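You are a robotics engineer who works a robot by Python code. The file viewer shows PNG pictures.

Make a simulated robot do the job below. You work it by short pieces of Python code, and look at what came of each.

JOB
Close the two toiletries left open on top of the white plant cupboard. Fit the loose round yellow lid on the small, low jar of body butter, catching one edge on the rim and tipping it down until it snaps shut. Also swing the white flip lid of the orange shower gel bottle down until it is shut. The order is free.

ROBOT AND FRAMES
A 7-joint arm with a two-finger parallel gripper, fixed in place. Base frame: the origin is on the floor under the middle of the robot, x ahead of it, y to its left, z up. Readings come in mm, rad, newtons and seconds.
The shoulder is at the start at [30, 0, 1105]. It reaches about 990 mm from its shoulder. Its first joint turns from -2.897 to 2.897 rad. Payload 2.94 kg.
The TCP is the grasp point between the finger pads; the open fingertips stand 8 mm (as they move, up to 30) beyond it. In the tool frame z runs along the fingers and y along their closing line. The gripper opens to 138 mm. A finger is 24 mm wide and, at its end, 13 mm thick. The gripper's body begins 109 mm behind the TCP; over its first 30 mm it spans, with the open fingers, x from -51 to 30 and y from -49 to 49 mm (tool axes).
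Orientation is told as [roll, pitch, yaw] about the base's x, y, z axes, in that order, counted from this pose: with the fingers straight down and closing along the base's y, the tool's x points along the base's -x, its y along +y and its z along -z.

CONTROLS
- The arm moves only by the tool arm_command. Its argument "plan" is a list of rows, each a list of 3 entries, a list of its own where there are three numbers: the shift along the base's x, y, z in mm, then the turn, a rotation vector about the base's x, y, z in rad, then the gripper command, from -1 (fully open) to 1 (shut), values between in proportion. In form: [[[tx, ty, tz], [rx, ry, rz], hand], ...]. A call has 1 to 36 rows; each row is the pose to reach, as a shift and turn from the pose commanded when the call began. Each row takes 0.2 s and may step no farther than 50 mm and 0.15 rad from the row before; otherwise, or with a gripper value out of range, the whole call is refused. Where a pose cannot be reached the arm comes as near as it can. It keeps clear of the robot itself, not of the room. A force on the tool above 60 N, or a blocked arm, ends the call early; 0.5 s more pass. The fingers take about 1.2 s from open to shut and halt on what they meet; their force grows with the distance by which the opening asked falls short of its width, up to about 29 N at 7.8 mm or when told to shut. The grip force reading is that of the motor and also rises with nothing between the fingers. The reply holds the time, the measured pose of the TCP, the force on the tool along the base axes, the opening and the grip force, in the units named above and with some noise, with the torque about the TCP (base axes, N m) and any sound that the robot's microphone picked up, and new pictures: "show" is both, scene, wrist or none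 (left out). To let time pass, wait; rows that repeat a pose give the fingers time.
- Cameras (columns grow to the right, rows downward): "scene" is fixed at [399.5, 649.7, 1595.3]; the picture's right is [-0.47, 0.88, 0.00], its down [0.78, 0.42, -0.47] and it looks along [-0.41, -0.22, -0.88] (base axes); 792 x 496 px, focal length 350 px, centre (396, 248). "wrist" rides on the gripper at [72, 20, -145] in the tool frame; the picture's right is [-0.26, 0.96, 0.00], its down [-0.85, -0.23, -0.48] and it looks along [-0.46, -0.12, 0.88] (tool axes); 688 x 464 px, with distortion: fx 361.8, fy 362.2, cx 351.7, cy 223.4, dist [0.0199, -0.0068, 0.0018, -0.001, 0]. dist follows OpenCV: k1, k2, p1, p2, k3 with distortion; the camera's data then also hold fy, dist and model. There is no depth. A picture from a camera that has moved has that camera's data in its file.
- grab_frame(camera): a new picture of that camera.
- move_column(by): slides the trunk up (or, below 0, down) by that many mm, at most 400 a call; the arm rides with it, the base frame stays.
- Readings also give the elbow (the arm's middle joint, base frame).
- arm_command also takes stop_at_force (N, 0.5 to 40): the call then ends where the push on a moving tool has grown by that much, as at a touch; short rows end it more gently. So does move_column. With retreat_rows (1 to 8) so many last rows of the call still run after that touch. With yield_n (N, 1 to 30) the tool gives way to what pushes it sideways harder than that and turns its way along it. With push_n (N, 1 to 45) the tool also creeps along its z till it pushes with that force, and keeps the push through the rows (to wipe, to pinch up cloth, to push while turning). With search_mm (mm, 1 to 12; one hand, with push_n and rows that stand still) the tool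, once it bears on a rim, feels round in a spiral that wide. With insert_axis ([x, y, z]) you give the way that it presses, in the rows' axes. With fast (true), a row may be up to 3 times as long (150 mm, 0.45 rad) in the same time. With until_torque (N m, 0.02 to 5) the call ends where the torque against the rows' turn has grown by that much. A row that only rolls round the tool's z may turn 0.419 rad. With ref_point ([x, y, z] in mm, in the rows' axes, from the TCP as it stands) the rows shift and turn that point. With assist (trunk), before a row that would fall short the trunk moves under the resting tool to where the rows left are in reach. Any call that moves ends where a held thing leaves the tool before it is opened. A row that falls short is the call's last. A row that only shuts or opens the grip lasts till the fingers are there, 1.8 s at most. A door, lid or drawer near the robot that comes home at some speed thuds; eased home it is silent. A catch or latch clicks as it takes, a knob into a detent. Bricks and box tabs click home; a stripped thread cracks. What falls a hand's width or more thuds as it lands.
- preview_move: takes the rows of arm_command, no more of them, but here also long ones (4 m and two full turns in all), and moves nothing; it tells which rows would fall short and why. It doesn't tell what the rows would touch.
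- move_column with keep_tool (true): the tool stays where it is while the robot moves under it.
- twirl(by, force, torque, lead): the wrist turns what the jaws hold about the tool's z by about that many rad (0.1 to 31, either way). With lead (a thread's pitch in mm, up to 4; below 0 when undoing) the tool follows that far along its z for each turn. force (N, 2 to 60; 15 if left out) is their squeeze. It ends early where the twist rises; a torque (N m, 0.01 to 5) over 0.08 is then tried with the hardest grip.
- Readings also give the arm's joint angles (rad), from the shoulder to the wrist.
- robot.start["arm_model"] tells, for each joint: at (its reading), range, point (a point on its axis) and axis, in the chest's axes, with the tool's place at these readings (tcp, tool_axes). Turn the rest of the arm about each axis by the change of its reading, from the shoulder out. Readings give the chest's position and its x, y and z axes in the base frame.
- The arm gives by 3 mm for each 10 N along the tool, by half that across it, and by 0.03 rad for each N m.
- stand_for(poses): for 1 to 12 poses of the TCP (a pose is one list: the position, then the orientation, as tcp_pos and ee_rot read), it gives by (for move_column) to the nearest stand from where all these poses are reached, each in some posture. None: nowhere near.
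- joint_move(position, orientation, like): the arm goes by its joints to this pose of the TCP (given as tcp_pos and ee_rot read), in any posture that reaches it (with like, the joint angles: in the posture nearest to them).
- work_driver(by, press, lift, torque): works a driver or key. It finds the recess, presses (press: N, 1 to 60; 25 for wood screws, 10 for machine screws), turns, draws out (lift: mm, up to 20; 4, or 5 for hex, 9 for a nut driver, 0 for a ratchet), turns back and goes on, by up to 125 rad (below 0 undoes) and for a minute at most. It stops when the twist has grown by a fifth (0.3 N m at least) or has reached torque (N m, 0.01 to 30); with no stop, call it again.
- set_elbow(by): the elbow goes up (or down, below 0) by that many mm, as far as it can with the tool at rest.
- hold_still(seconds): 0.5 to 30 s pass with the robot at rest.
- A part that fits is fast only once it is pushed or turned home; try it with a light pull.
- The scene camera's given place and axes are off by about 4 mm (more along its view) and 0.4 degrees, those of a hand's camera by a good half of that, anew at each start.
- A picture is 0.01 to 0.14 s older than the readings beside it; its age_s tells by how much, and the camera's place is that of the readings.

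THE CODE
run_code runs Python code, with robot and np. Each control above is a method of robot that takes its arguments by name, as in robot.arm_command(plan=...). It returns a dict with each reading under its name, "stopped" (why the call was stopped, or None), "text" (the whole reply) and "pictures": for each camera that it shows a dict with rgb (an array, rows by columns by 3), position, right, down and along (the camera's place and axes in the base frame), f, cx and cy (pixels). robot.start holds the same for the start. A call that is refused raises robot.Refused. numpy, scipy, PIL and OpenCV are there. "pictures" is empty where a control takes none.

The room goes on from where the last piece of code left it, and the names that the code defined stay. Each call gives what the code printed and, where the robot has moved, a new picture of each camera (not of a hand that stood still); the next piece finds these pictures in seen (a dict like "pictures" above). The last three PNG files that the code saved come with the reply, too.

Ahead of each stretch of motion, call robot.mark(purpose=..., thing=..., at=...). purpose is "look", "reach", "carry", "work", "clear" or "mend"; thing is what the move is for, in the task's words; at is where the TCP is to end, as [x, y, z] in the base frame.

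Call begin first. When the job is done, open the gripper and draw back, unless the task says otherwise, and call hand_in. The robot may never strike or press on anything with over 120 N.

Request:
begin()

```text
The code runs in /workdir/runs/start0.
time_s: 0.0
tcp_pos: [180.0, 394.5, 1248.4]
ee_rot: [0.0, -0.001, -0.001]
ft_force: [0.3, -0.6, 0.4]
wrist_torque: [0.02, 0.02, 0.04]
finger_gap: 137.9
finger_force: 0.1
joint angles: [-0.998, 0.115, 0.236, 1.379, -0.028, 1.651, 1.23]
elbow: [65.0, 65.6, 1460.7]
trunk travel left (down, up): [-325.0, 129.0]
chest position: [0.5, -0.7, 1104.0]
chest axes: [[1.0, 0.0, 0.0], [0.0, 1.0, 0.0], [0.0, 0.0, 1.0]]
at 0 s; pictures: scene, wrist
```

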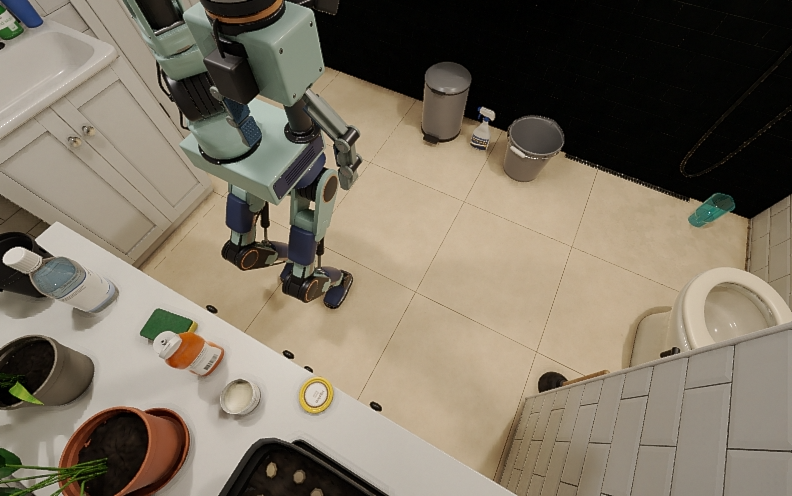

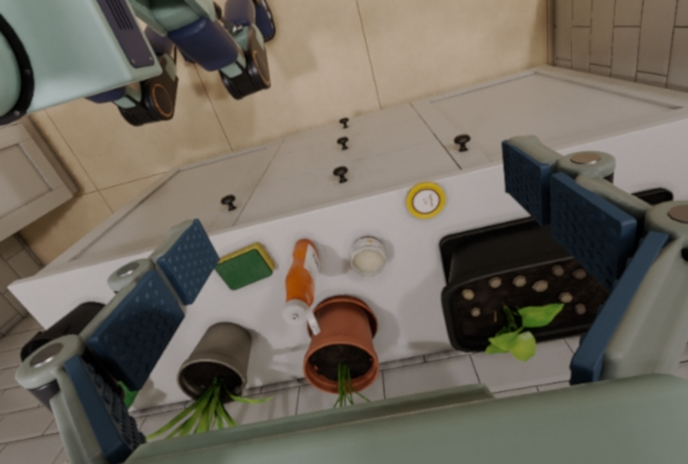

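```python
import numpy as np, cv2
from PIL import Image
S=robot.start
print(S.keys())
for k,v in S['pictures'].items():
    print(k,{a:b for a,b in v.items() if a!='rgb'})
print(S['arm_model'])
def crop(p,box,s,name):
    im=Image.fromarray(p['rgb']).crop(box); im=im.resize((im.width*s,im.height*s),Image.BICUBIC); im.save(name)
crop(S['pictures']['scene'],(120,290,360,450),5,'a.png')
crop(S['pictures']['wrist'],(240,160,470,360),5,'b.png')
```

```text
dict_keys(['stopped', 'text', 'time_s', 'tcp_pos', 'ee_rot', 'ft_force', 'wrist_torque', 'finger_gap', 'finger_force', 'joint angles', 'elbow', 'trunk travel left (down, up)', 'chest position', 'chest axes', 'pictures', 'arm_model'])
scene {'position': array([ 399.5,  649.7, 1595.3]), 'right': array([-0.47  ,  0.8827,  0.    ]), 'down': array([ 0.7798,  0.4152, -0.4686]), 'along': array([-0.4136, -0.2202, -0.8834]), 'f': 349.8, 'cx': 396.0, 'cy': 248.0, 'age_s': 0.068}
wrist {'position': array([ 108.4,  413.8, 1393.3]), 'right': array([2.615e-01, 9.652e-01, 3.000e-04]), 'down': array([ 0.8496, -0.2303,  0.4744]), 'along': array([ 0.458 , -0.1239, -0.8803]), 'f': 361.8, 'cx': 351.7, 'cy': 223.4, 'fy': 362.2, 'dist': array([ 0.0199, -0.0068,  0.0018, -0.001 ,  0.    ]), 'model': 'radial', 'age_s': 0.094}
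{'at': [-0.99833, 0.11589, 0.23632, 1.37846, -0.02723, 1.65056, 1.23116], 'range': [[-2.86234, 2.86234], [-1.46608, 2.05949], [-2.56563, 2.56563], [0.03491, 2.56563], [-2.86234, 2.86234], [-2.00713, 2.00713], [-3.00197, 3.00197]], 'point': [[30.0, 0.0, -140.0], [30.0, 0.0, 0.0], [36.8, 10.5, 107.3], [63.7, 67.1, 353.7], [100.9, 169.5, 396.7], [180.0, 393.2, 415.7], [180.0, 393.2, 345.7]], 'axis': [[0.0, 0.0, -1.0], [-0.8406, 0.5417, 0.0], [0.0626, 0.0972, 0.9933], [-0.9432, 0.3311, 0.0271], [0.3322, 0.9398, 0.0796], [-0.9428, 0.3333, 0.0], [0.0, -0.0001, -1.0]], 'slides': [False, False, False, False, False, False, False], 'tcp': [180.0, 393.2, 143.7], 'tool_axes': [[-1.0, 0.0001, 0.0], [0.0001, 1.0, -0.0001], [0.0, -0.0001, -1.0]]}
at 0 s; pictures: a.png, b.png
```

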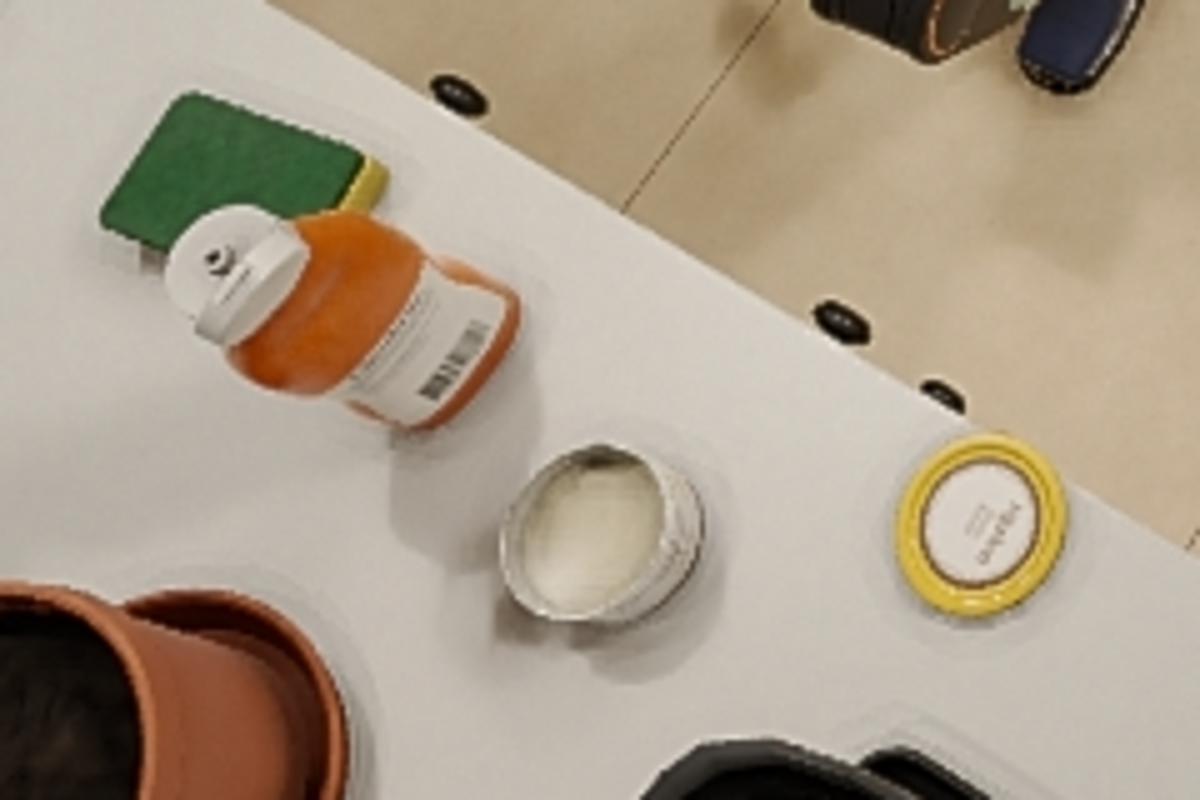

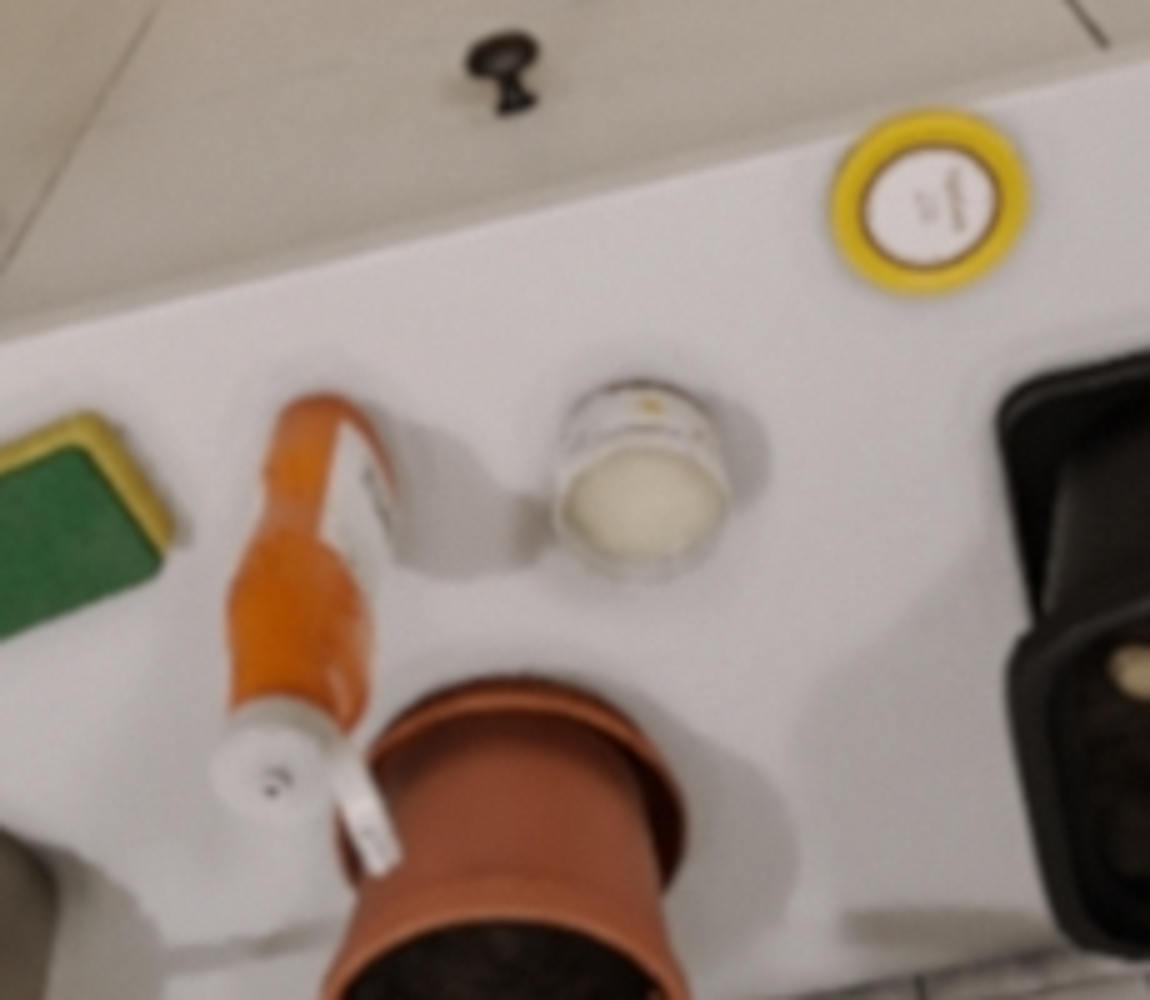

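```python
def ray(p,u,v):
    if 'dist' in p:
        K=np.array([[p['f'],0,p['cx']],[0,p['fy'],p['cy']],[0,0,1]])
        x,y=cv2.undistortPoints(np.array([[[u,v]]],float),K,np.array(p['dist']))[0,0]
    else:
        x=(u-p['cx'])/p['f'];y=(v-p['cy'])/p['f']
    d=p['along']+x*p['right']+y*p['down']
    return np.array(p['position']),d/np.linalg.norm(d)
def proj(p,P):
    P=np.atleast_2d(P)-p['position']
    c=np.stack([P@p['right'],P@p['down'],P@p['along']],1)
    if 'dist' in p:
        K=np.array([[p['f'],0,p['cx']],[0,p['fy'],p['cy']],[0,0,1]])
        return cv2.projectPoints(c,np.zeros(3),np.zeros(3),K,np.array(p['dist']))[0][:,0]
    return c[:,:2]/c[:,2:]*p['f']+[p['cx'],p['cy']]
def tri(*obs):
    A=np.zeros((3,3));b=np.zeros(3);R=[]
    for p,u,v in obs:
        o,d=ray(p,u,v);M=np.eye(3)-np.outer(d,d);A+=M;b+=M@o;R.append((o,M))
    X=np.linalg.solve(A,b)
    return X.round(1),[round(float(np.linalg.norm(M@(X-o))),1) for o,M in R]
def atz(p,u,v,z):
    o,d=ray(p,u,v);return o+d*(z-o[2])/d[2]
def avg(cam,n=6):
    ps=[robot.grab_frame(camera=cam)['pictures'][cam] for i in range(n)]
    p=dict(ps[-1]);p['rgb']=np.mean([q['rgb'] for q in ps],0).round().astype(np.uint8)
    for k in ('position','right','down','along'): p[k]=np.mean([q[k] for q in ps],0)
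    return p
s0=avg('scene');w0=avg('wrist')
def c(box,s,x,y): return box[0]+x/s-.5,box[1]+y/s-.5
A=(120,290);B=(240,160)
for n,a,b in [('lid',(980,523),(931,205)),('jar top',(586,533),(641,510)),('spout',(220,260),(274,785)),('knob',(843,322),(502,57)),('sponge',(365,157),(163,567))]:
    print(n,tri((s0,*c(A,5,*a)),(w0,*c(B,5,*b))))
crop(s0,(135,315,275,425),9,'a.png')
crop(w0,(270,225,400,345),9,'b.png')
```

```text
lid (array([412.1, 468.2, 795.1]), [4.4, 4.4])
jar top (array([489.7, 338.6, 831.2]), [4.4, 4.4])
spout (array([464.7, 222.9, 970.3]), [3.8, 3.8])
knob (array([367.4, 314.4, 647.3]), [4.2, 4.2])
sponge (array([415.3, 195.9, 908.1]), [0.4, 0.4])
at 0 s; pictures: a.png, b.png
```

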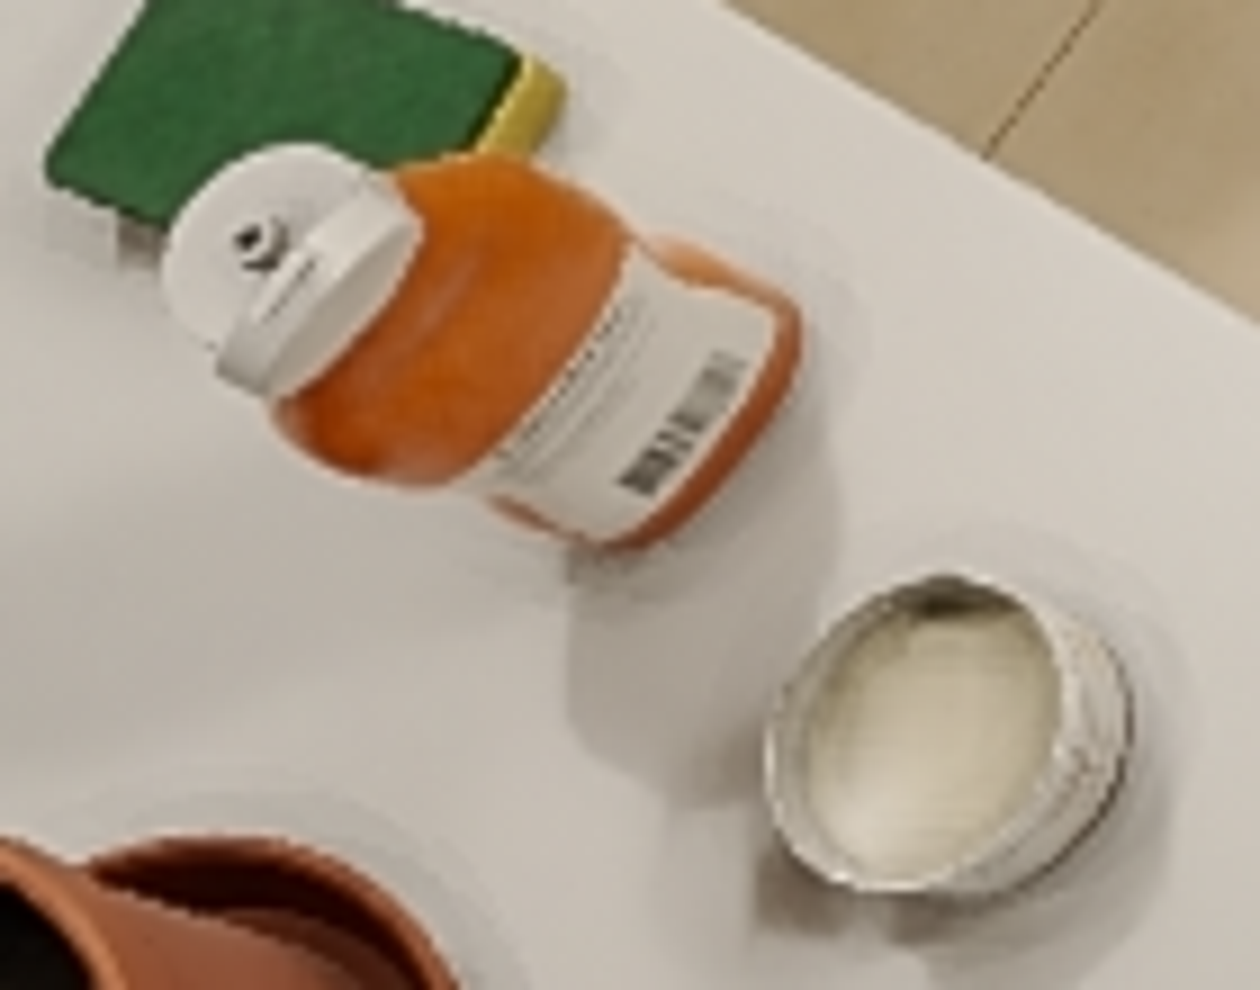

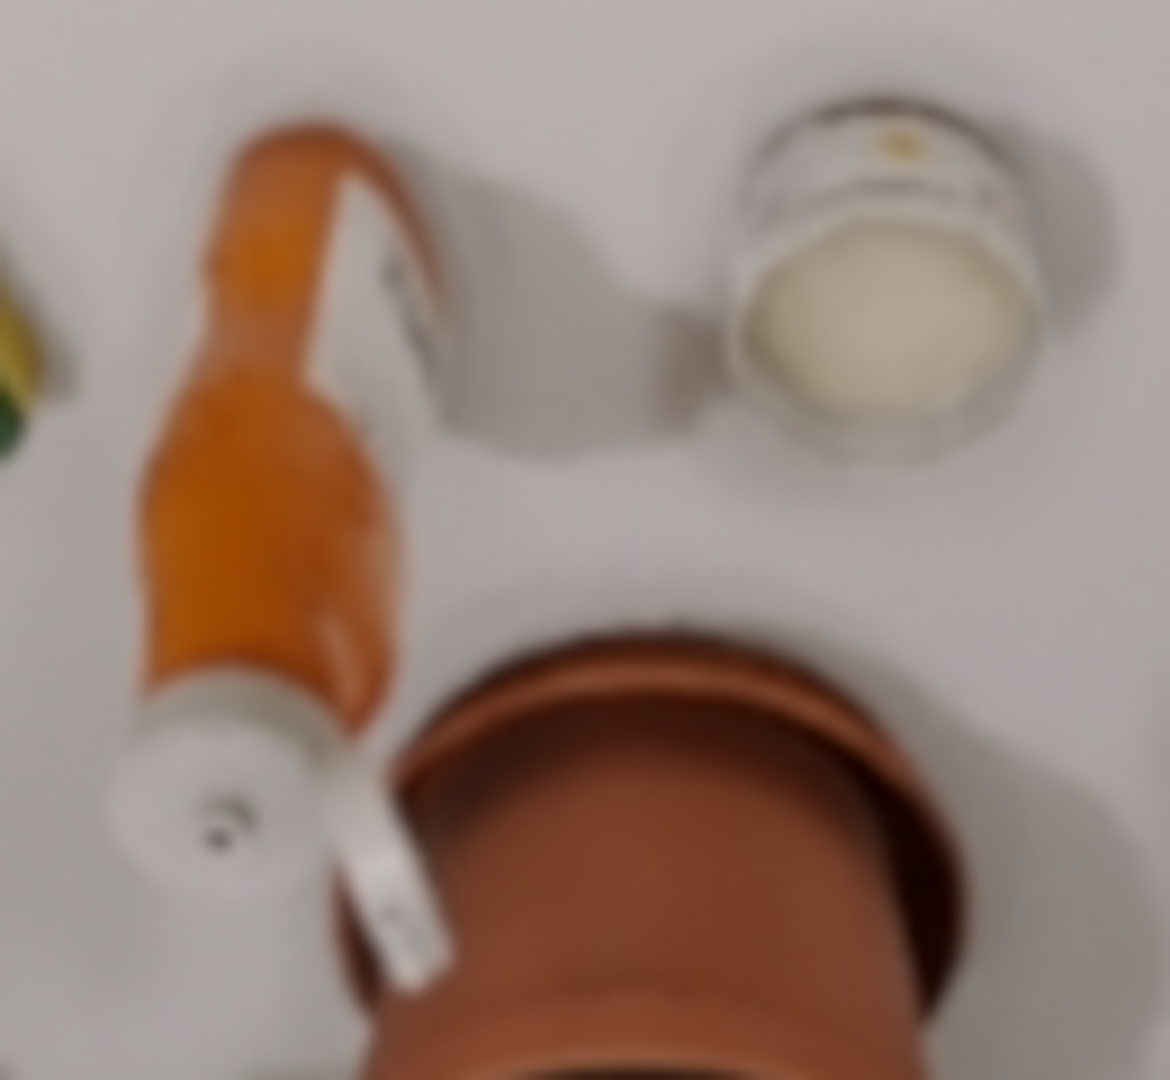

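```python
A=(135,315);B=(270,225)
print('notch',tri((s0,*c(A,9,292,285)),(w0,*c(B,9,405,935))))
print('spout',tri((s0,*c(A,9,248,240)),(w0,*c(B,9,217,838))))
print('pot',tri((s0,104,456),(w0,341,362)))
print('tray corner',tri((s0,264,440),(w0,445,290)))
def rect(p,z,box,s=2):
    x0,x1,y0,y1=box
    X,Y=np.meshgrid(np.arange(x1,x0,-1/s),np.arange(y1,y0,-1/s),indexing='ij')
    uv=proj(p,np.stack([X.ravel(),Y.ravel(),np.full(X.size,z)],1)).reshape(*X.shape,2).astype(np.float32)
    im=cv2.remap(p['rgb'],uv[...,0],uv[...,1],cv2.INTER_CUBIC)
    st=50 if (x1-x0)>200 else 10
    for x in range(int(np.ceil(x0/st)*st),int(x1),st):
        cv2.line(im,(0,int((x1-x)*s)),(12,int((x1-x)*s)),(255,0,0),1);cv2.putText(im,str(x),(14,int((x1-x)*s)+4),0,.4,(255,0,0))
        for y in range(int(np.ceil(y0/st)*st),int(y1),st):
            cv2.circle(im,(int((y1-y)*s),int((x1-x)*s)),1,(0,0,255),-1)
    for y in range(int(np.ceil(y0/st)*st),int(y1),st):
        cv2.putText(im,str(y),(int((y1-y)*s)-12,12),0,.4,(255,0,0))
    return im
Image.fromarray(rect(s0,785,(330,760,50,650))).save('a.png')
Image.fromarray(rect(w0,785,(330,760,50,650))).save('b.png')
Image.fromarray(rect(s0,925,(330,760,50,650))).save('c.png')
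```

```text
notch (array([ 463.6,  259.2, 1006.6]), [4.2, 4.2])
spout (array([465.2, 221.7, 972.1]), [4.0, 4.0])
pot (array([658.2, 237.2, 903.7]), [9.1, 9.1])
tray corner (array([510.9, 460.7, 926.2]), [2.0, 2.0])
at 0 s; pictures: a.png, b.png, c.png
```

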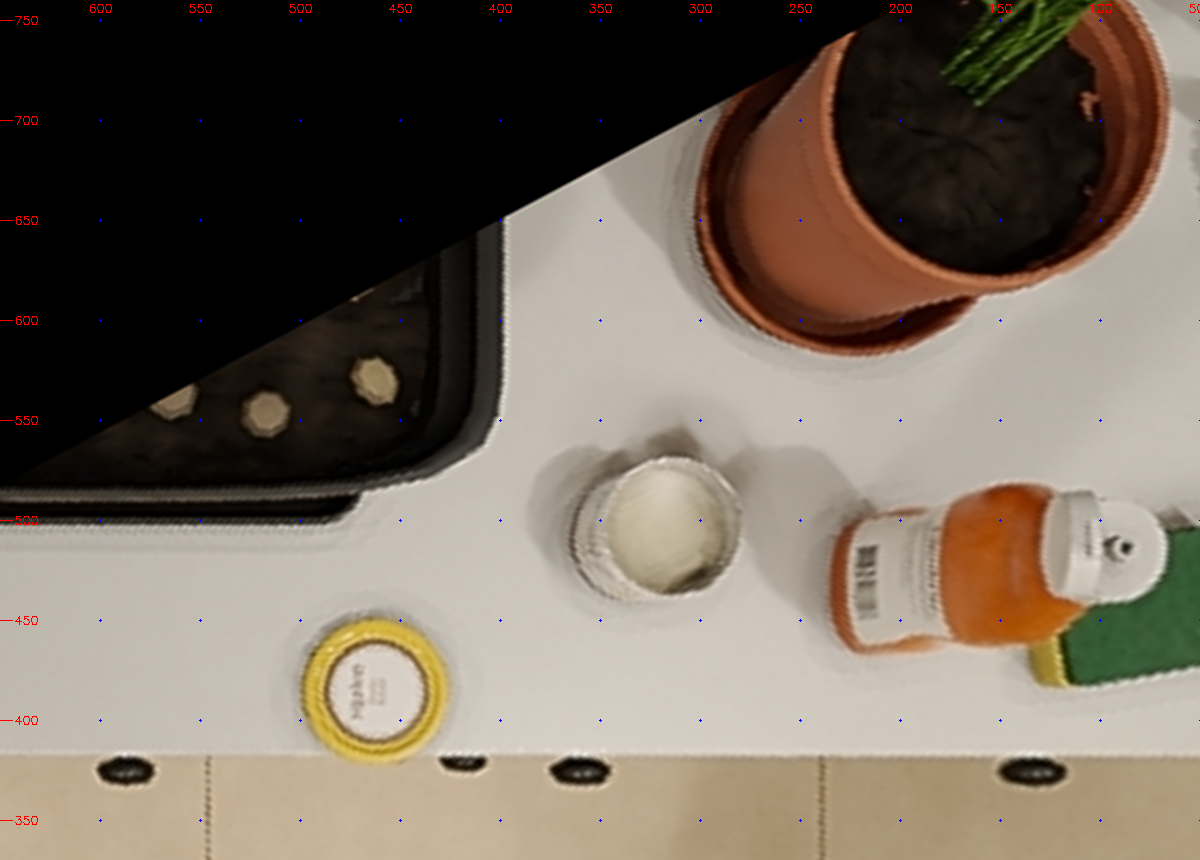

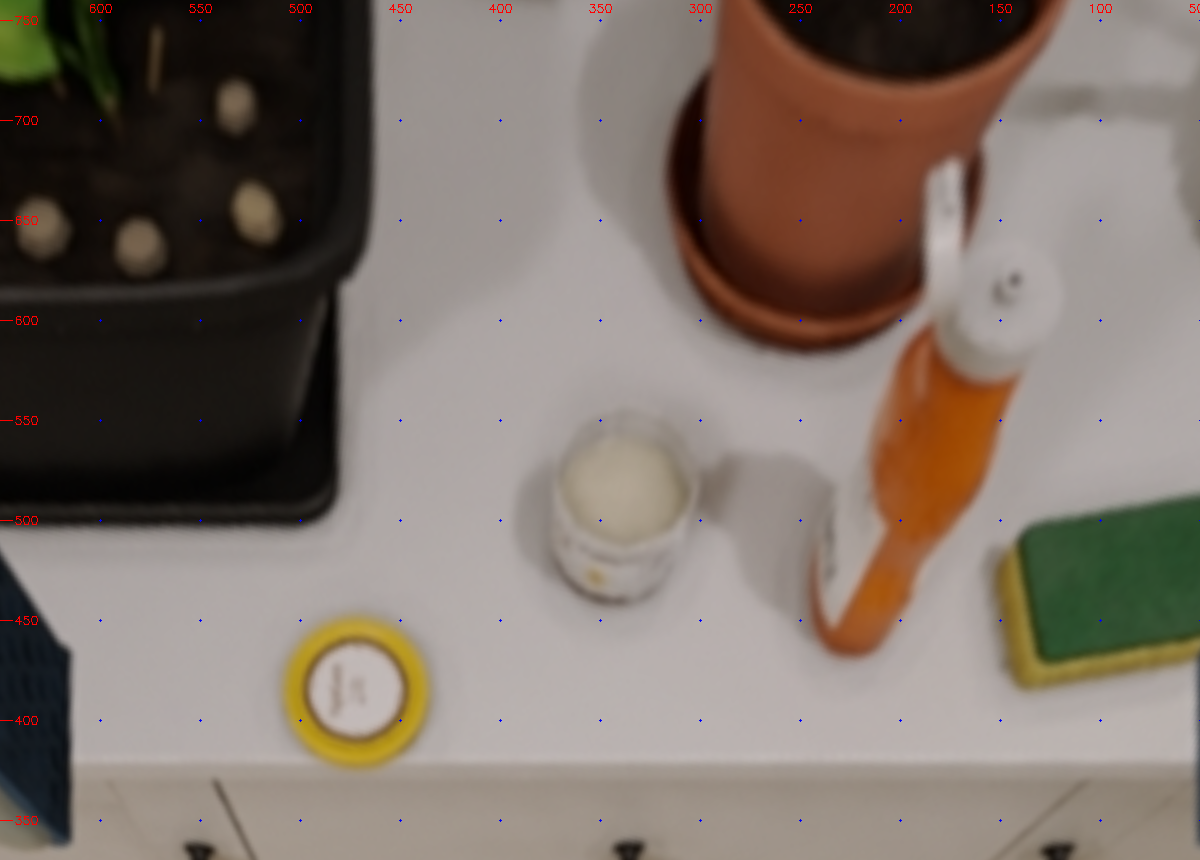

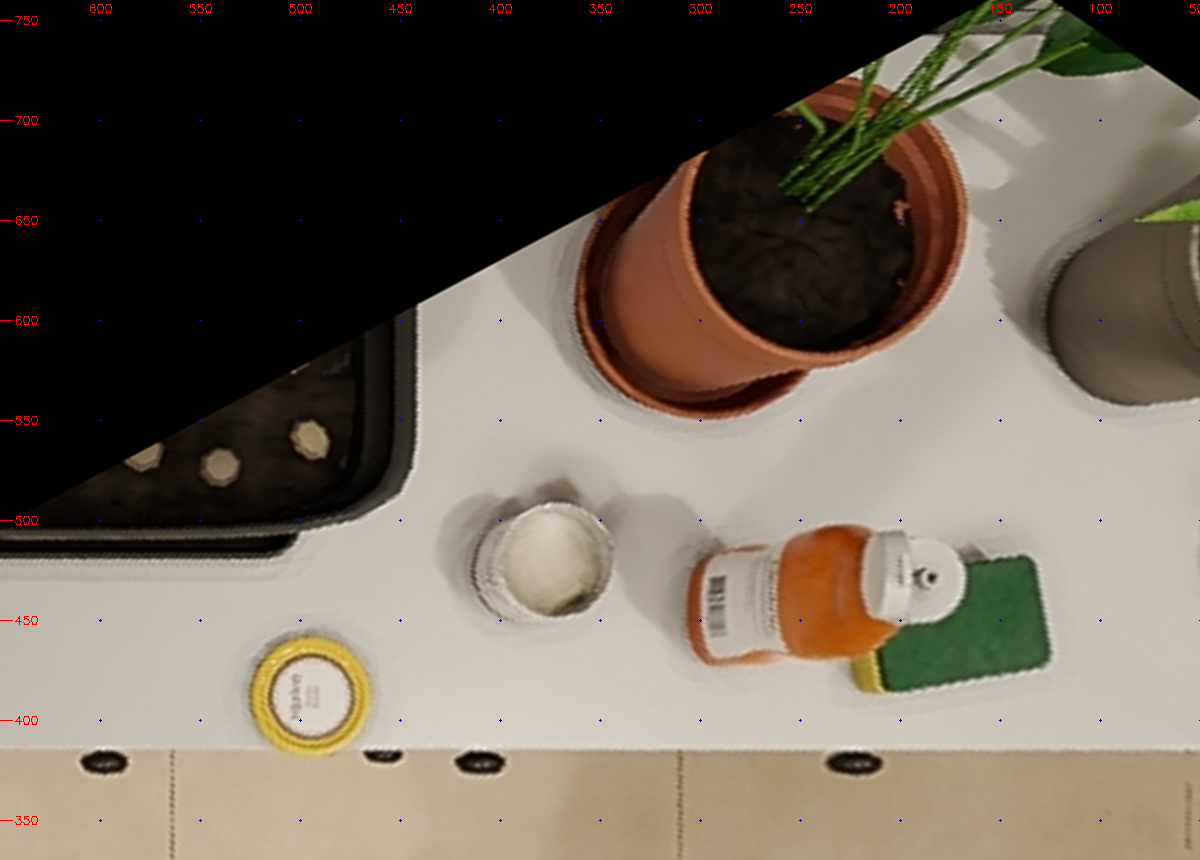

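```python
from scipy.spatial.transform import Rotation as Rot
from scipy.optimize import least_squares
R0=np.diag([-1.,1,-1])
cmd={'p':np.array([180.,394.5,1248.4]),'R':Rot.identity(),'g':-1.}
def ease(t): return t*t*(3-2*t)
def line(p,R=None,g=None,n=None,frm=None,step=40):
    f=frm or (cmd['p'],cmd['R'],cmd['g'])
    p=np.array(p,float);R=f[1] if R is None else R;g=f[2] if g is None else g
    rv=(R*f[1].inv()).as_rotvec()
    if n is None: n=max(2,int(np.ceil(1.5*max(np.linalg.norm(p-f[0])/step,np.linalg.norm(rv)/.13))))
    return [(f[0]+(p-f[0])*ease(i/n),Rot.from_rotvec(rv*ease(i/n))*f[1],f[2]+(g-f[2])*min(1,1.3*i/n)) for i in range(1,n+1)]
def rows(W): return [[list(map(float,p-cmd['p'])),list(map(float,(R*cmd['R'].inv()).as_rotvec())),float(g)] for p,R,g in W]
def go(W,**k):
    global last
    r=robot.arm_command(plan=rows(W),**k);last=r
    print(r['text'])
    if r['stopped']:
        cmd.update(p=np.array(r['tcp_pos'],float),R=Rot.from_euler('xyz',r['ee_rot']),g=W[-1][2])
    else: cmd.update(p=W[-1][0].copy(),R=W[-1][1],g=W[-1][2])
    return r
print(robot.stand_for(poses=[[465,290,1020,0,0,0],[412,468,812,0,0,0],[490,339,855,0,0,0],[490,339,855,0,.25,0],[490,339,855,0,-.25,0]])['text'])
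W=line([415,315,1100],g=1)
print(robot.preview_move(plan=rows(W))['text'])
robot.mark(purpose='reach',thing='white flip lid of the orange shower gel bottle',at=[465,290,1022])
go(W)
w1=avg('wrist');s1=avg('scene',3);r1=last
Image.fromarray(w1['rgb']).resize((1376,928),Image.BICUBIC).save('a.png')
```

```text
by: 0.0
every row is in reach
time_s: 2.6
tcp_pos: [416.8, 313.1, 1098.8]
ee_rot: [-0.001, 0.007, 0.003]
ft_force: [0.1, 0.7, -0.4]
wrist_torque: [0.03, 0.01, 0.0]
finger_gap: 0.0
finger_force: 23.2
joint angles: [-0.644, 0.34, 0.045, 1.504, -0.012, 1.304, 0.689]
elbow: [151.3, 93.0, 1432.1]
joints allow a turn about the tool's z of: [2.443, -4.538]
trunk travel left (down, up): [-325.0, 129.0]
chest position: [0.6, -0.6, 1104.0]
chest axes: [[1.0, 0.0, -0.0001], [0.0, 1.0, -0.0001], [0.0001, 0.0001, 1.0]]
at 3 s; pictures: scene, wrist, a.png
```

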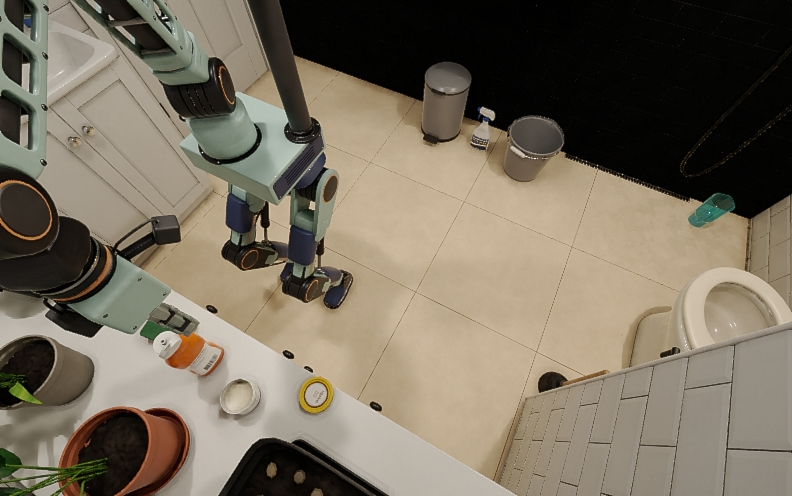

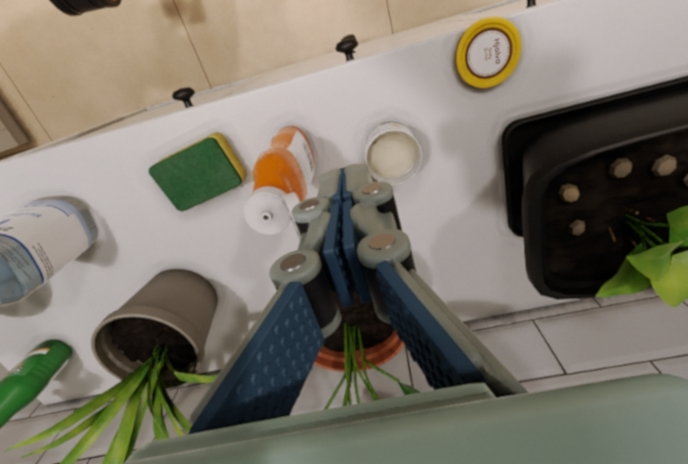

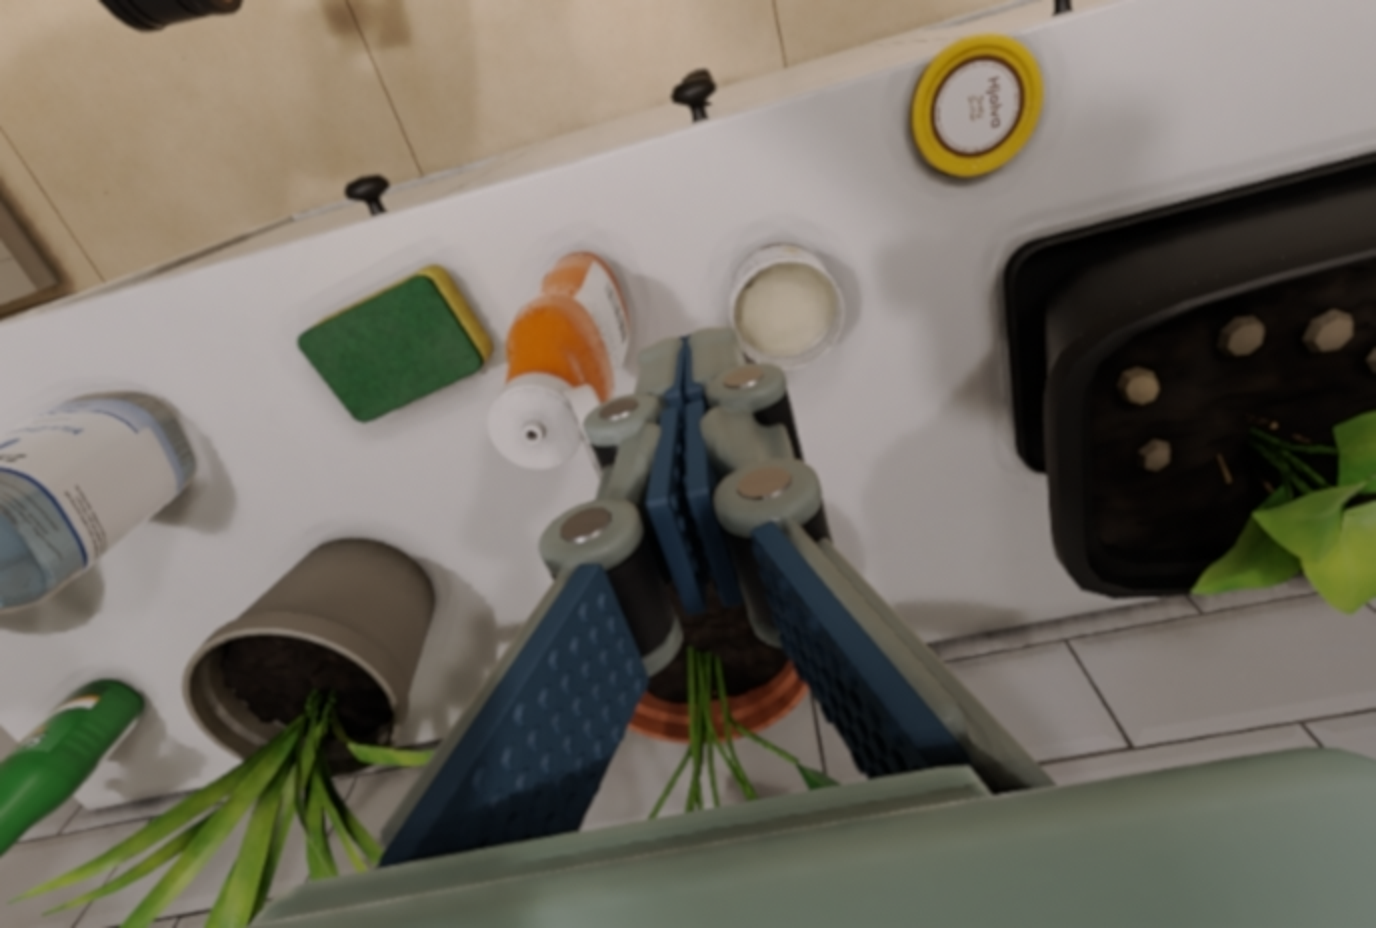

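```python
crop(w1,(230,110,430,250),7,'a.png')
crop(s1,(130,280,230,380),10,'b.png')
A=(135,315);B=(270,225)
print('spout w0w1',tri((w1,*c((0,0),2,533,433)),(w0,*c(B,9,217,838))))
print('spout s0w1',tri((w1,*c((0,0),2,533,433)),(s0,*c(A,9,248,240))))
print('lid w0w1',tri((w1,*c((0,0),2,979,106)),(w0,*c((240,160),5,931,205))))
print('lid s0w1',tri((w1,*c((0,0),2,979,106)),(s0,*c((120,290),5,980,523))))
print(w1['position'],w1['along'])
for i in range(5):
    r=robot.grab_frame(camera='wrist');print(r.get('tcp_pos'),r.get('ee_rot'),r['pictures']['wrist']['position'],r['pictures']['wrist']['along'])
```

```text
spout w0w1 (array([457.9, 228.1, 977.4]), [0.1, 0.1])
spout s0w1 (array([463.3, 222.7, 973.7]), [4.7, 4.7])
lid w0w1 (array([405.4, 471.2, 803.1]), [0.4, 0.4])
lid s0w1 (array([409.5, 468.7, 809.2]), [4.8, 4.8])
[ 345.6  333.  1245. ] [ 0.4529 -0.126  -0.8826]
None None [ 345.6  333.  1245. ] [ 0.4529 -0.126  -0.8826]
None None [ 345.6  333.  1245. ] [ 0.4529 -0.126  -0.8826]
None None [ 345.6  333.  1245. ] [ 0.4529 -0.126  -0.8826]
None None [ 345.6  333.  1245. ] [ 0.4529 -0.126  -0.8826]
None None [ 345.6  333.  1245. ] [ 0.4529 -0.126  -0.8826]
at 3 s; pictures: a.png, b.png
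```

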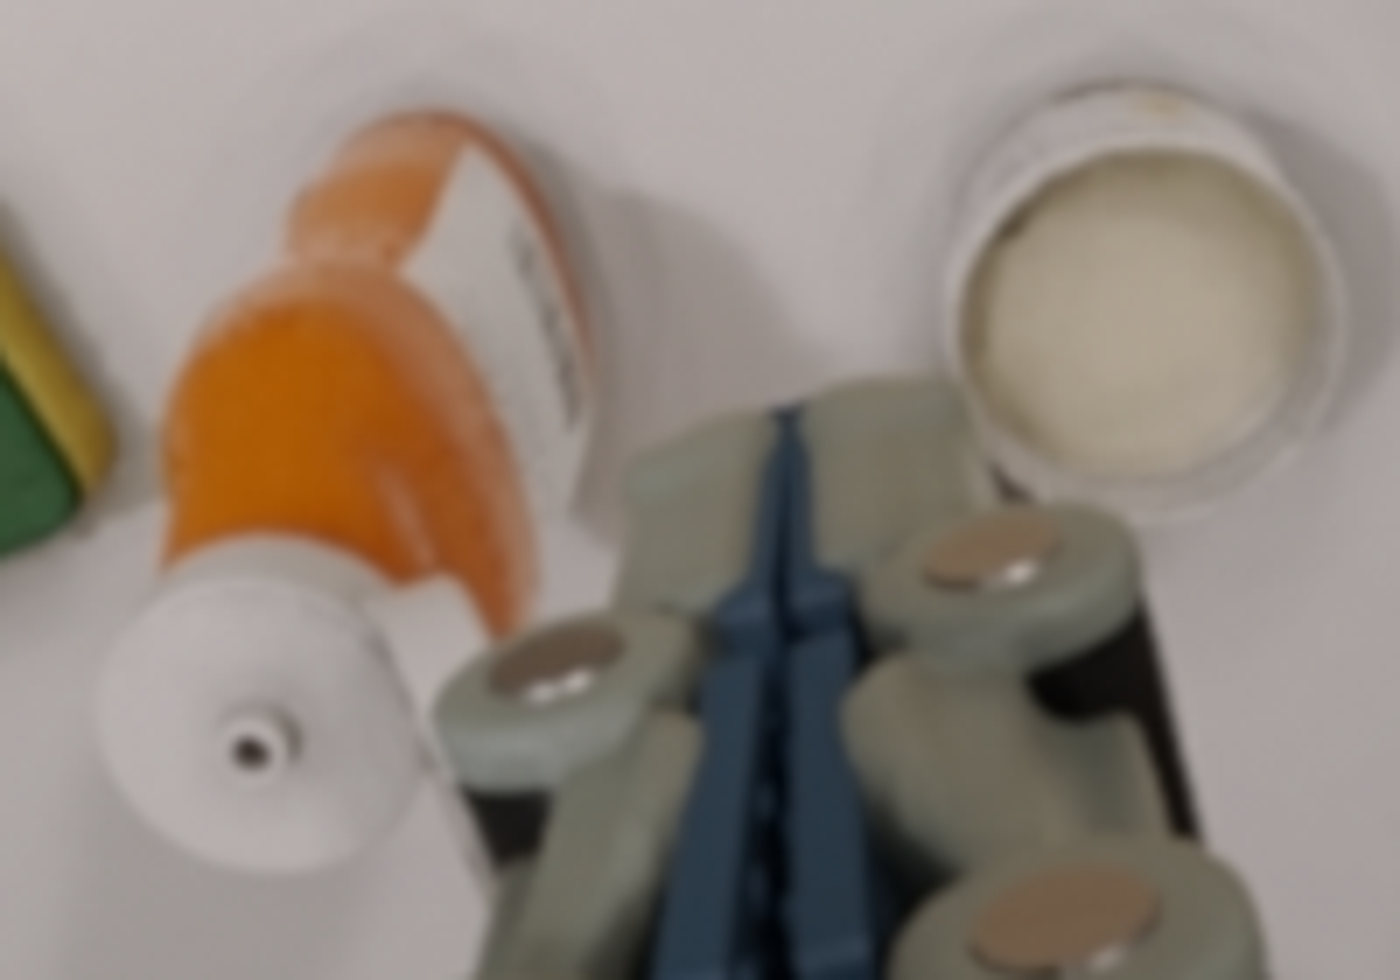

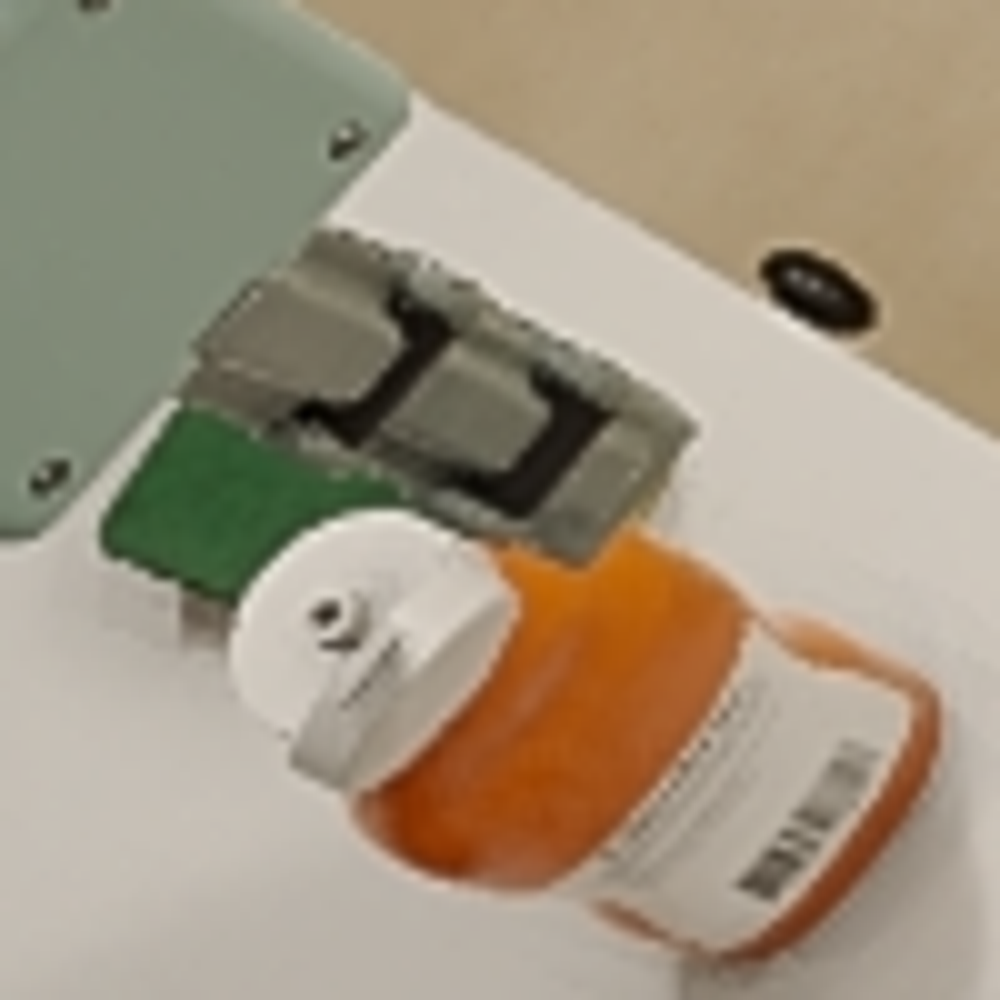

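```python
def toolpose(r): return np.array(r['tcp_pos']),Rot.from_euler('xyz',r['ee_rot']).as_matrix()@R0
def cammat(p): return np.stack([p['right'],p['down'],p['along']],1)
def corr(p,x):
    q=dict(p);M=cammat(p);d=x[6:12] if 'dist' in p else x[0:6]
    q['position']=p['position']+M@d[:3];M=M@Rot.from_rotvec(d[3:]).as_matrix()
    q['right'],q['down'],q['along']=M.T;return q
def labelc(p,uv,rad):
    # centre of the lid's label from its dark ring
    g=p['rgb'].astype(np.float32); g=g[...,1]
    P=atz(p,*uv,800.)
    for it in range(3):
        pts=[]
        for a in np.linspace(0,2*np.pi,72,endpoint=False):
            rr=np.arange(rad-5,rad+5,.1);Q=P+np.outer(rr,[np.cos(a),np.sin(a),0]);u=proj(p,Q).astype(np.float32)
            v=cv2.remap(g,u[None,:,0].copy(),u[None,:,1].copy(),cv2.INTER_CUBIC)[0];pts.append(Q[np.argmin(v)])
        pts=np.array(pts);f=least_squares(lambda z:np.hypot(*(pts[:,:2]-z[:2]).T)-z[2],[P[0],P[1],rad],loss='soft_l1',f_scale=.5)
        P=np.array([*f.x[:2],800.]);rad=f.x[2]
    return proj(p,P)[0],rad
L={}
for n,p,uv in [('s0',s0,(315.5,394)),('w0',w0,(425.7,200.5)),('w1',w1,(489,52.5))]:
    L[n]=labelc(p,uv,24.5);print(n,L[n])
t,Rm=toolpose(r1)
print(proj(s1,[t+Rm@[12,13,30],t+Rm@[-12,13,30]]),c((130,280),10,697,430),c((130,280),10,585,568))
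print(proj(w1,[t+Rm@[12,0,30],t+Rm@[12,13,30],t+Rm@[12,-13,30]]),c((230,110),7,790,405))
crop(s0,(130,295,210,355),12,'a.png');crop(w0,(205,230,285,300),12,'b.png');crop(w1,(140,120,260,220),9,'c.png')
```

```text
s0 (array([315.55007579, 393.95002453]), np.float64(24.483311372748176))
w0 (array([425.51217163, 200.98299606]), np.float64(24.40016257100429))
w1 (array([488.05989397,  53.40706766]), np.float64(24.40758967372346))
[[207.37571941 324.10908373]
 [196.37207226 338.08556434]] (199.2, 322.5) (188.0, 336.3)
[[345.467747   168.6222662 ]
 [370.19785912 162.19468587]
 [321.16267795 174.93408708]] (342.3571428571429, 167.35714285714286)
at 3 s; pictures: a.png, b.png, c.png
```

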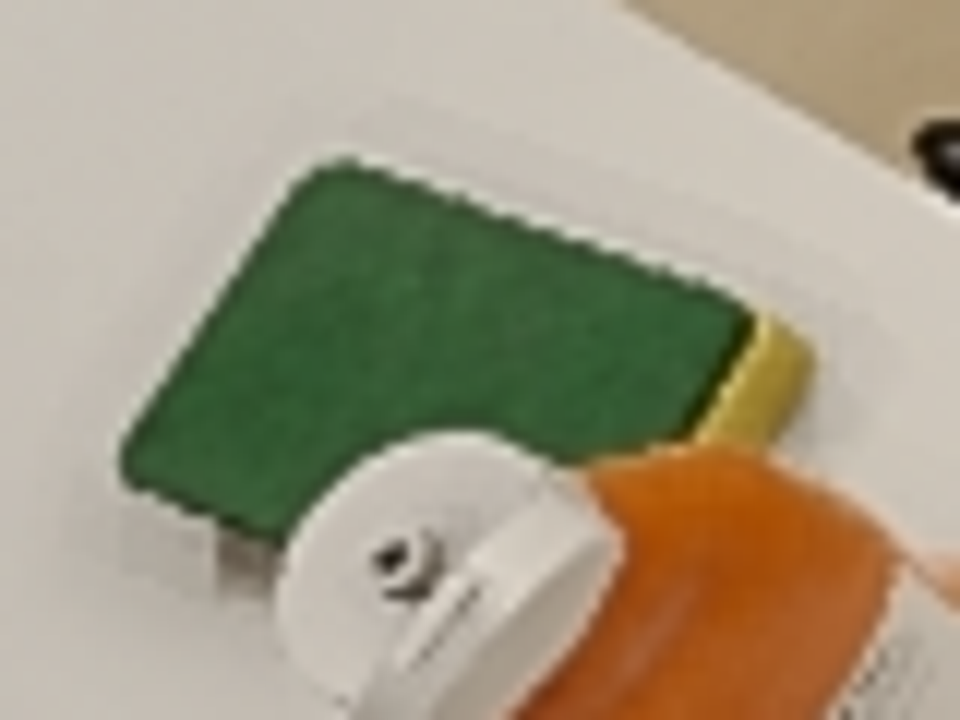

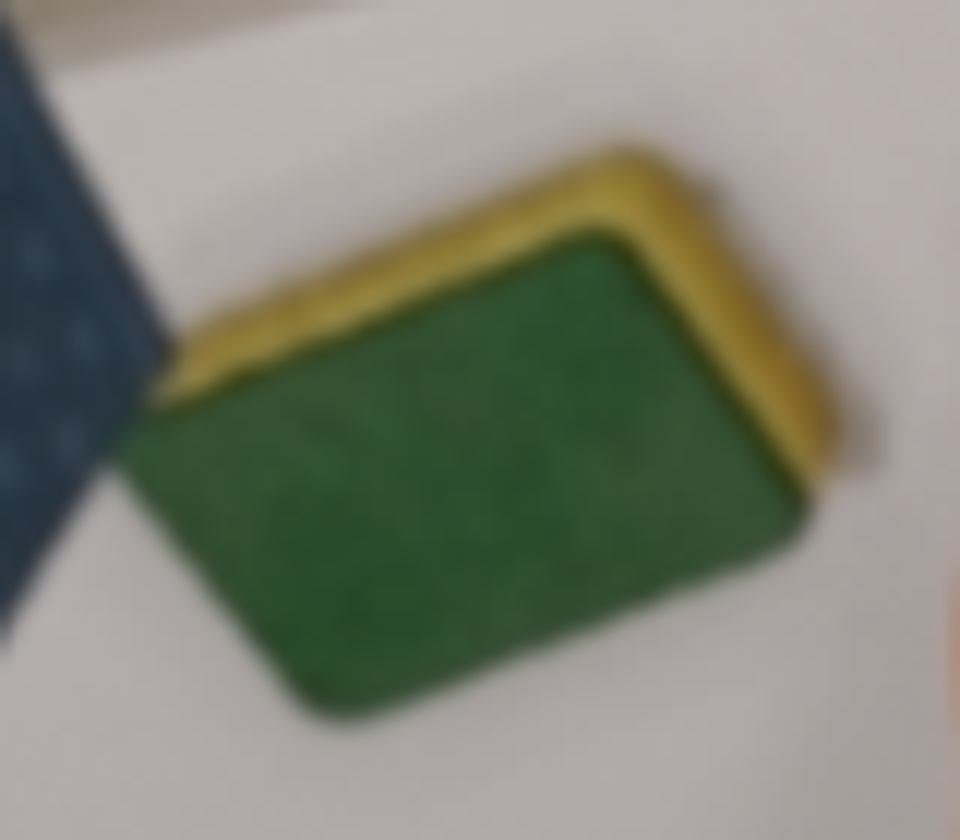

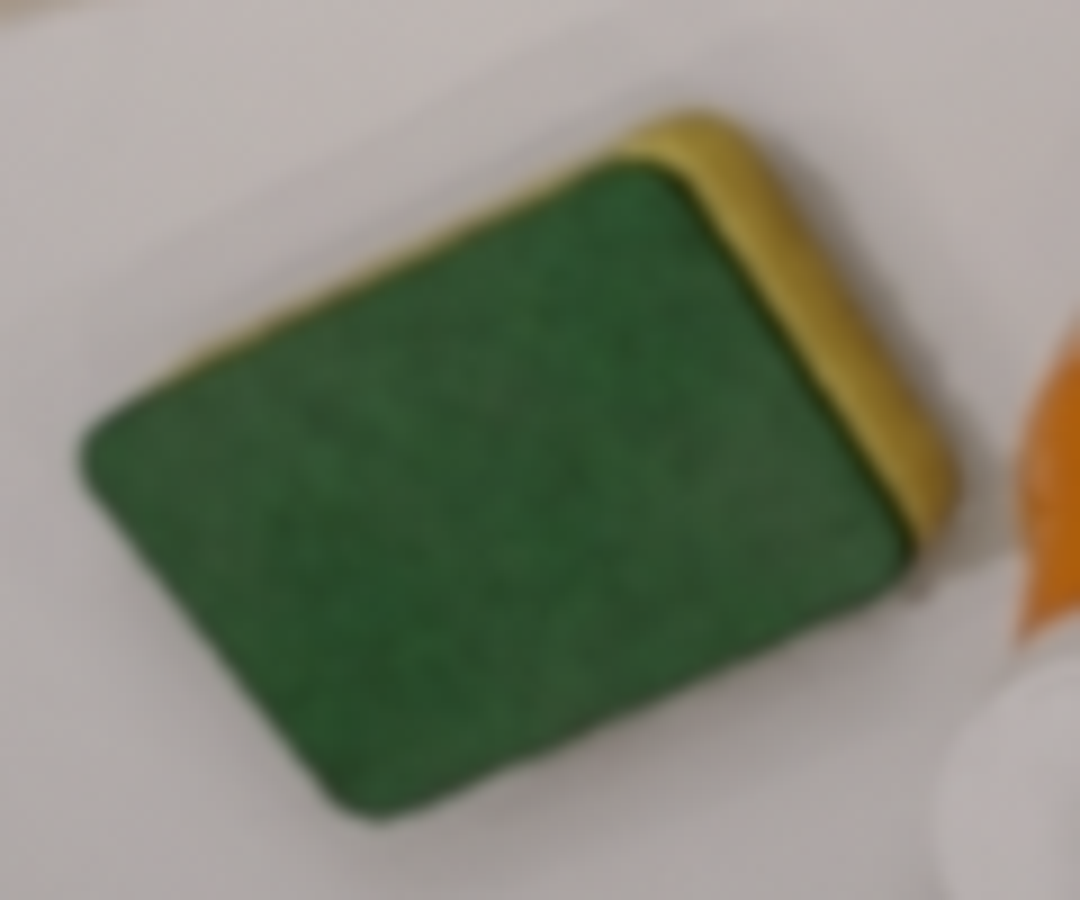

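```python
V={'s0':s0,'w0':w0,'w1':w1}
a=lambda x,y:c((130,295),12,x,y);b=lambda x,y:c((205,230),12,x,y);d=lambda x,y:c((140,120),9,x,y)
OB={'lid':{k:L[k][0] for k in L},
 'spout':{'s0':a(390,557),'w0':c((270,225),9,217,838),'w1':c((230,110),7,250,751)},
 'sp1':{'s0':a(122,470),'w0':b(338,727),'w1':d(378,822)},
 'sp2':{'s0':a(338,160),'w1':d(83,458)},
 'sp3':{'s0':a(750,318),'w0':b(603,235),'w1':d(645,163)},
 'knob':{'s0':c((120,290),5,843,322),'w0':c((240,160),5,502,57),'w1':c((0,0),2,694,88)},
 'knob2':{'s0':c((120,290),5,459,96),'w1':c((0,0),2,367,187)},
}
SIG={'lid':.25,'spout':.3,'knob':.8,'knob2':.8}
# points fixed to the tool: view, reading, (x,y) in tool, pixel
TIP=[('s0',r1,(12,12),c((130,280),10,697,430),.7),('s0',r1,(-12,12),c((130,280),10,585,568),.7),('w1',r1,(11.5,0),c((230,110),7,790,405),.7)]
def bundle():
    names=list(OB);X0=[tri(*[(V[k],*uv) for k,uv in OB[n].items()])[0] for n in names]
    def res(z):
        x=z[:12];tl=z[12];C={k:corr(p,x) for k,p in V.items()};r=list(x/np.array([3,3,6,.005,.005,.005,1.7,1.7,2.5,.003,.003,.003]))+[(tl-28)/4]
        for i,n in enumerate(names):
            for k,uv in OB[n].items(): r+=list((proj(C[k],z[13+3*i:16+3*i])[0]-uv)/SIG.get(n,.6))
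        for k,rd,xy,uv,sg in TIP:
            t,Rm=toolpose(rd);r+=list((proj(C[k],t+Rm@[*xy,tl])[0]-uv)/sg)
        return np.array(r)
    f=least_squares(res,np.r_[np.zeros(12),28,np.ravel(X0)],x_scale='jac');sd=np.sqrt(np.diag(np.linalg.inv(f.jac.T@f.jac)))
    np.set_printoptions(suppress=True,precision=3,linewidth=150)
    print('x',f.x[:13],'\nsd',sd[:13],'\nres',f.fun.round(1))
    for i,n in enumerate(names): print(n,f.x[13+3*i:16+3*i].round(1),sd[13+3*i:16+3*i].round(1))
    return f.x[:12]
X=bundle()
```

```text
x [ 4.649  2.514  5.962  0.001 -0.     0.002  1.409  2.077  2.264 -0.003  0.     0.003 23.853] 
sd [1.876 1.979 2.635 0.003 0.003 0.003 0.466 0.941 1.877 0.002 0.002 0.002 2.244] 
res [ 1.5  0.8  1.   0.1 -0.   0.3  0.8  1.2  0.9 -1.1  0.   1.1 -1.  -0.3  0.3  0.2  0.1 -0.1 -0.3  0.3  0.1 -0.4  0.3  0.1 -0.   0.2  0.3 -0.5  0.5
  0.1 -0.3 -1.7 -0.2  0.5 -0.9 -0.4 -0.7 -0.8 -0.1  0.9  0.   0.4 -0.7 -0.1 -0.2  0.2  0.5  0.6 -0.4 -0.   0.4  0.9 -0.1  0.6  0.5 -0.   0.6]
lid [411.1 470.7 804.1] [0.9 1.  2.5]
spout [461.6 228.2 978. ] [0.7 0.8 2.5]
sp1 [488.9  69.7 828.6] [1.5 2.5 4.4]
sp2 [428.1  62.  834.1] [ 1.8  6.6 10. ]
sp3 [413.7 145.5 823.6] [1.1 1.8 4. ]
knob [365.2 320.2 660.9] [1.4 1.5 5.4]
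knob2 [365.4  57.4 654. ] [ 1.5  8.9 17.6]
at 3 s; pictures: none, as the robot has not moved
```

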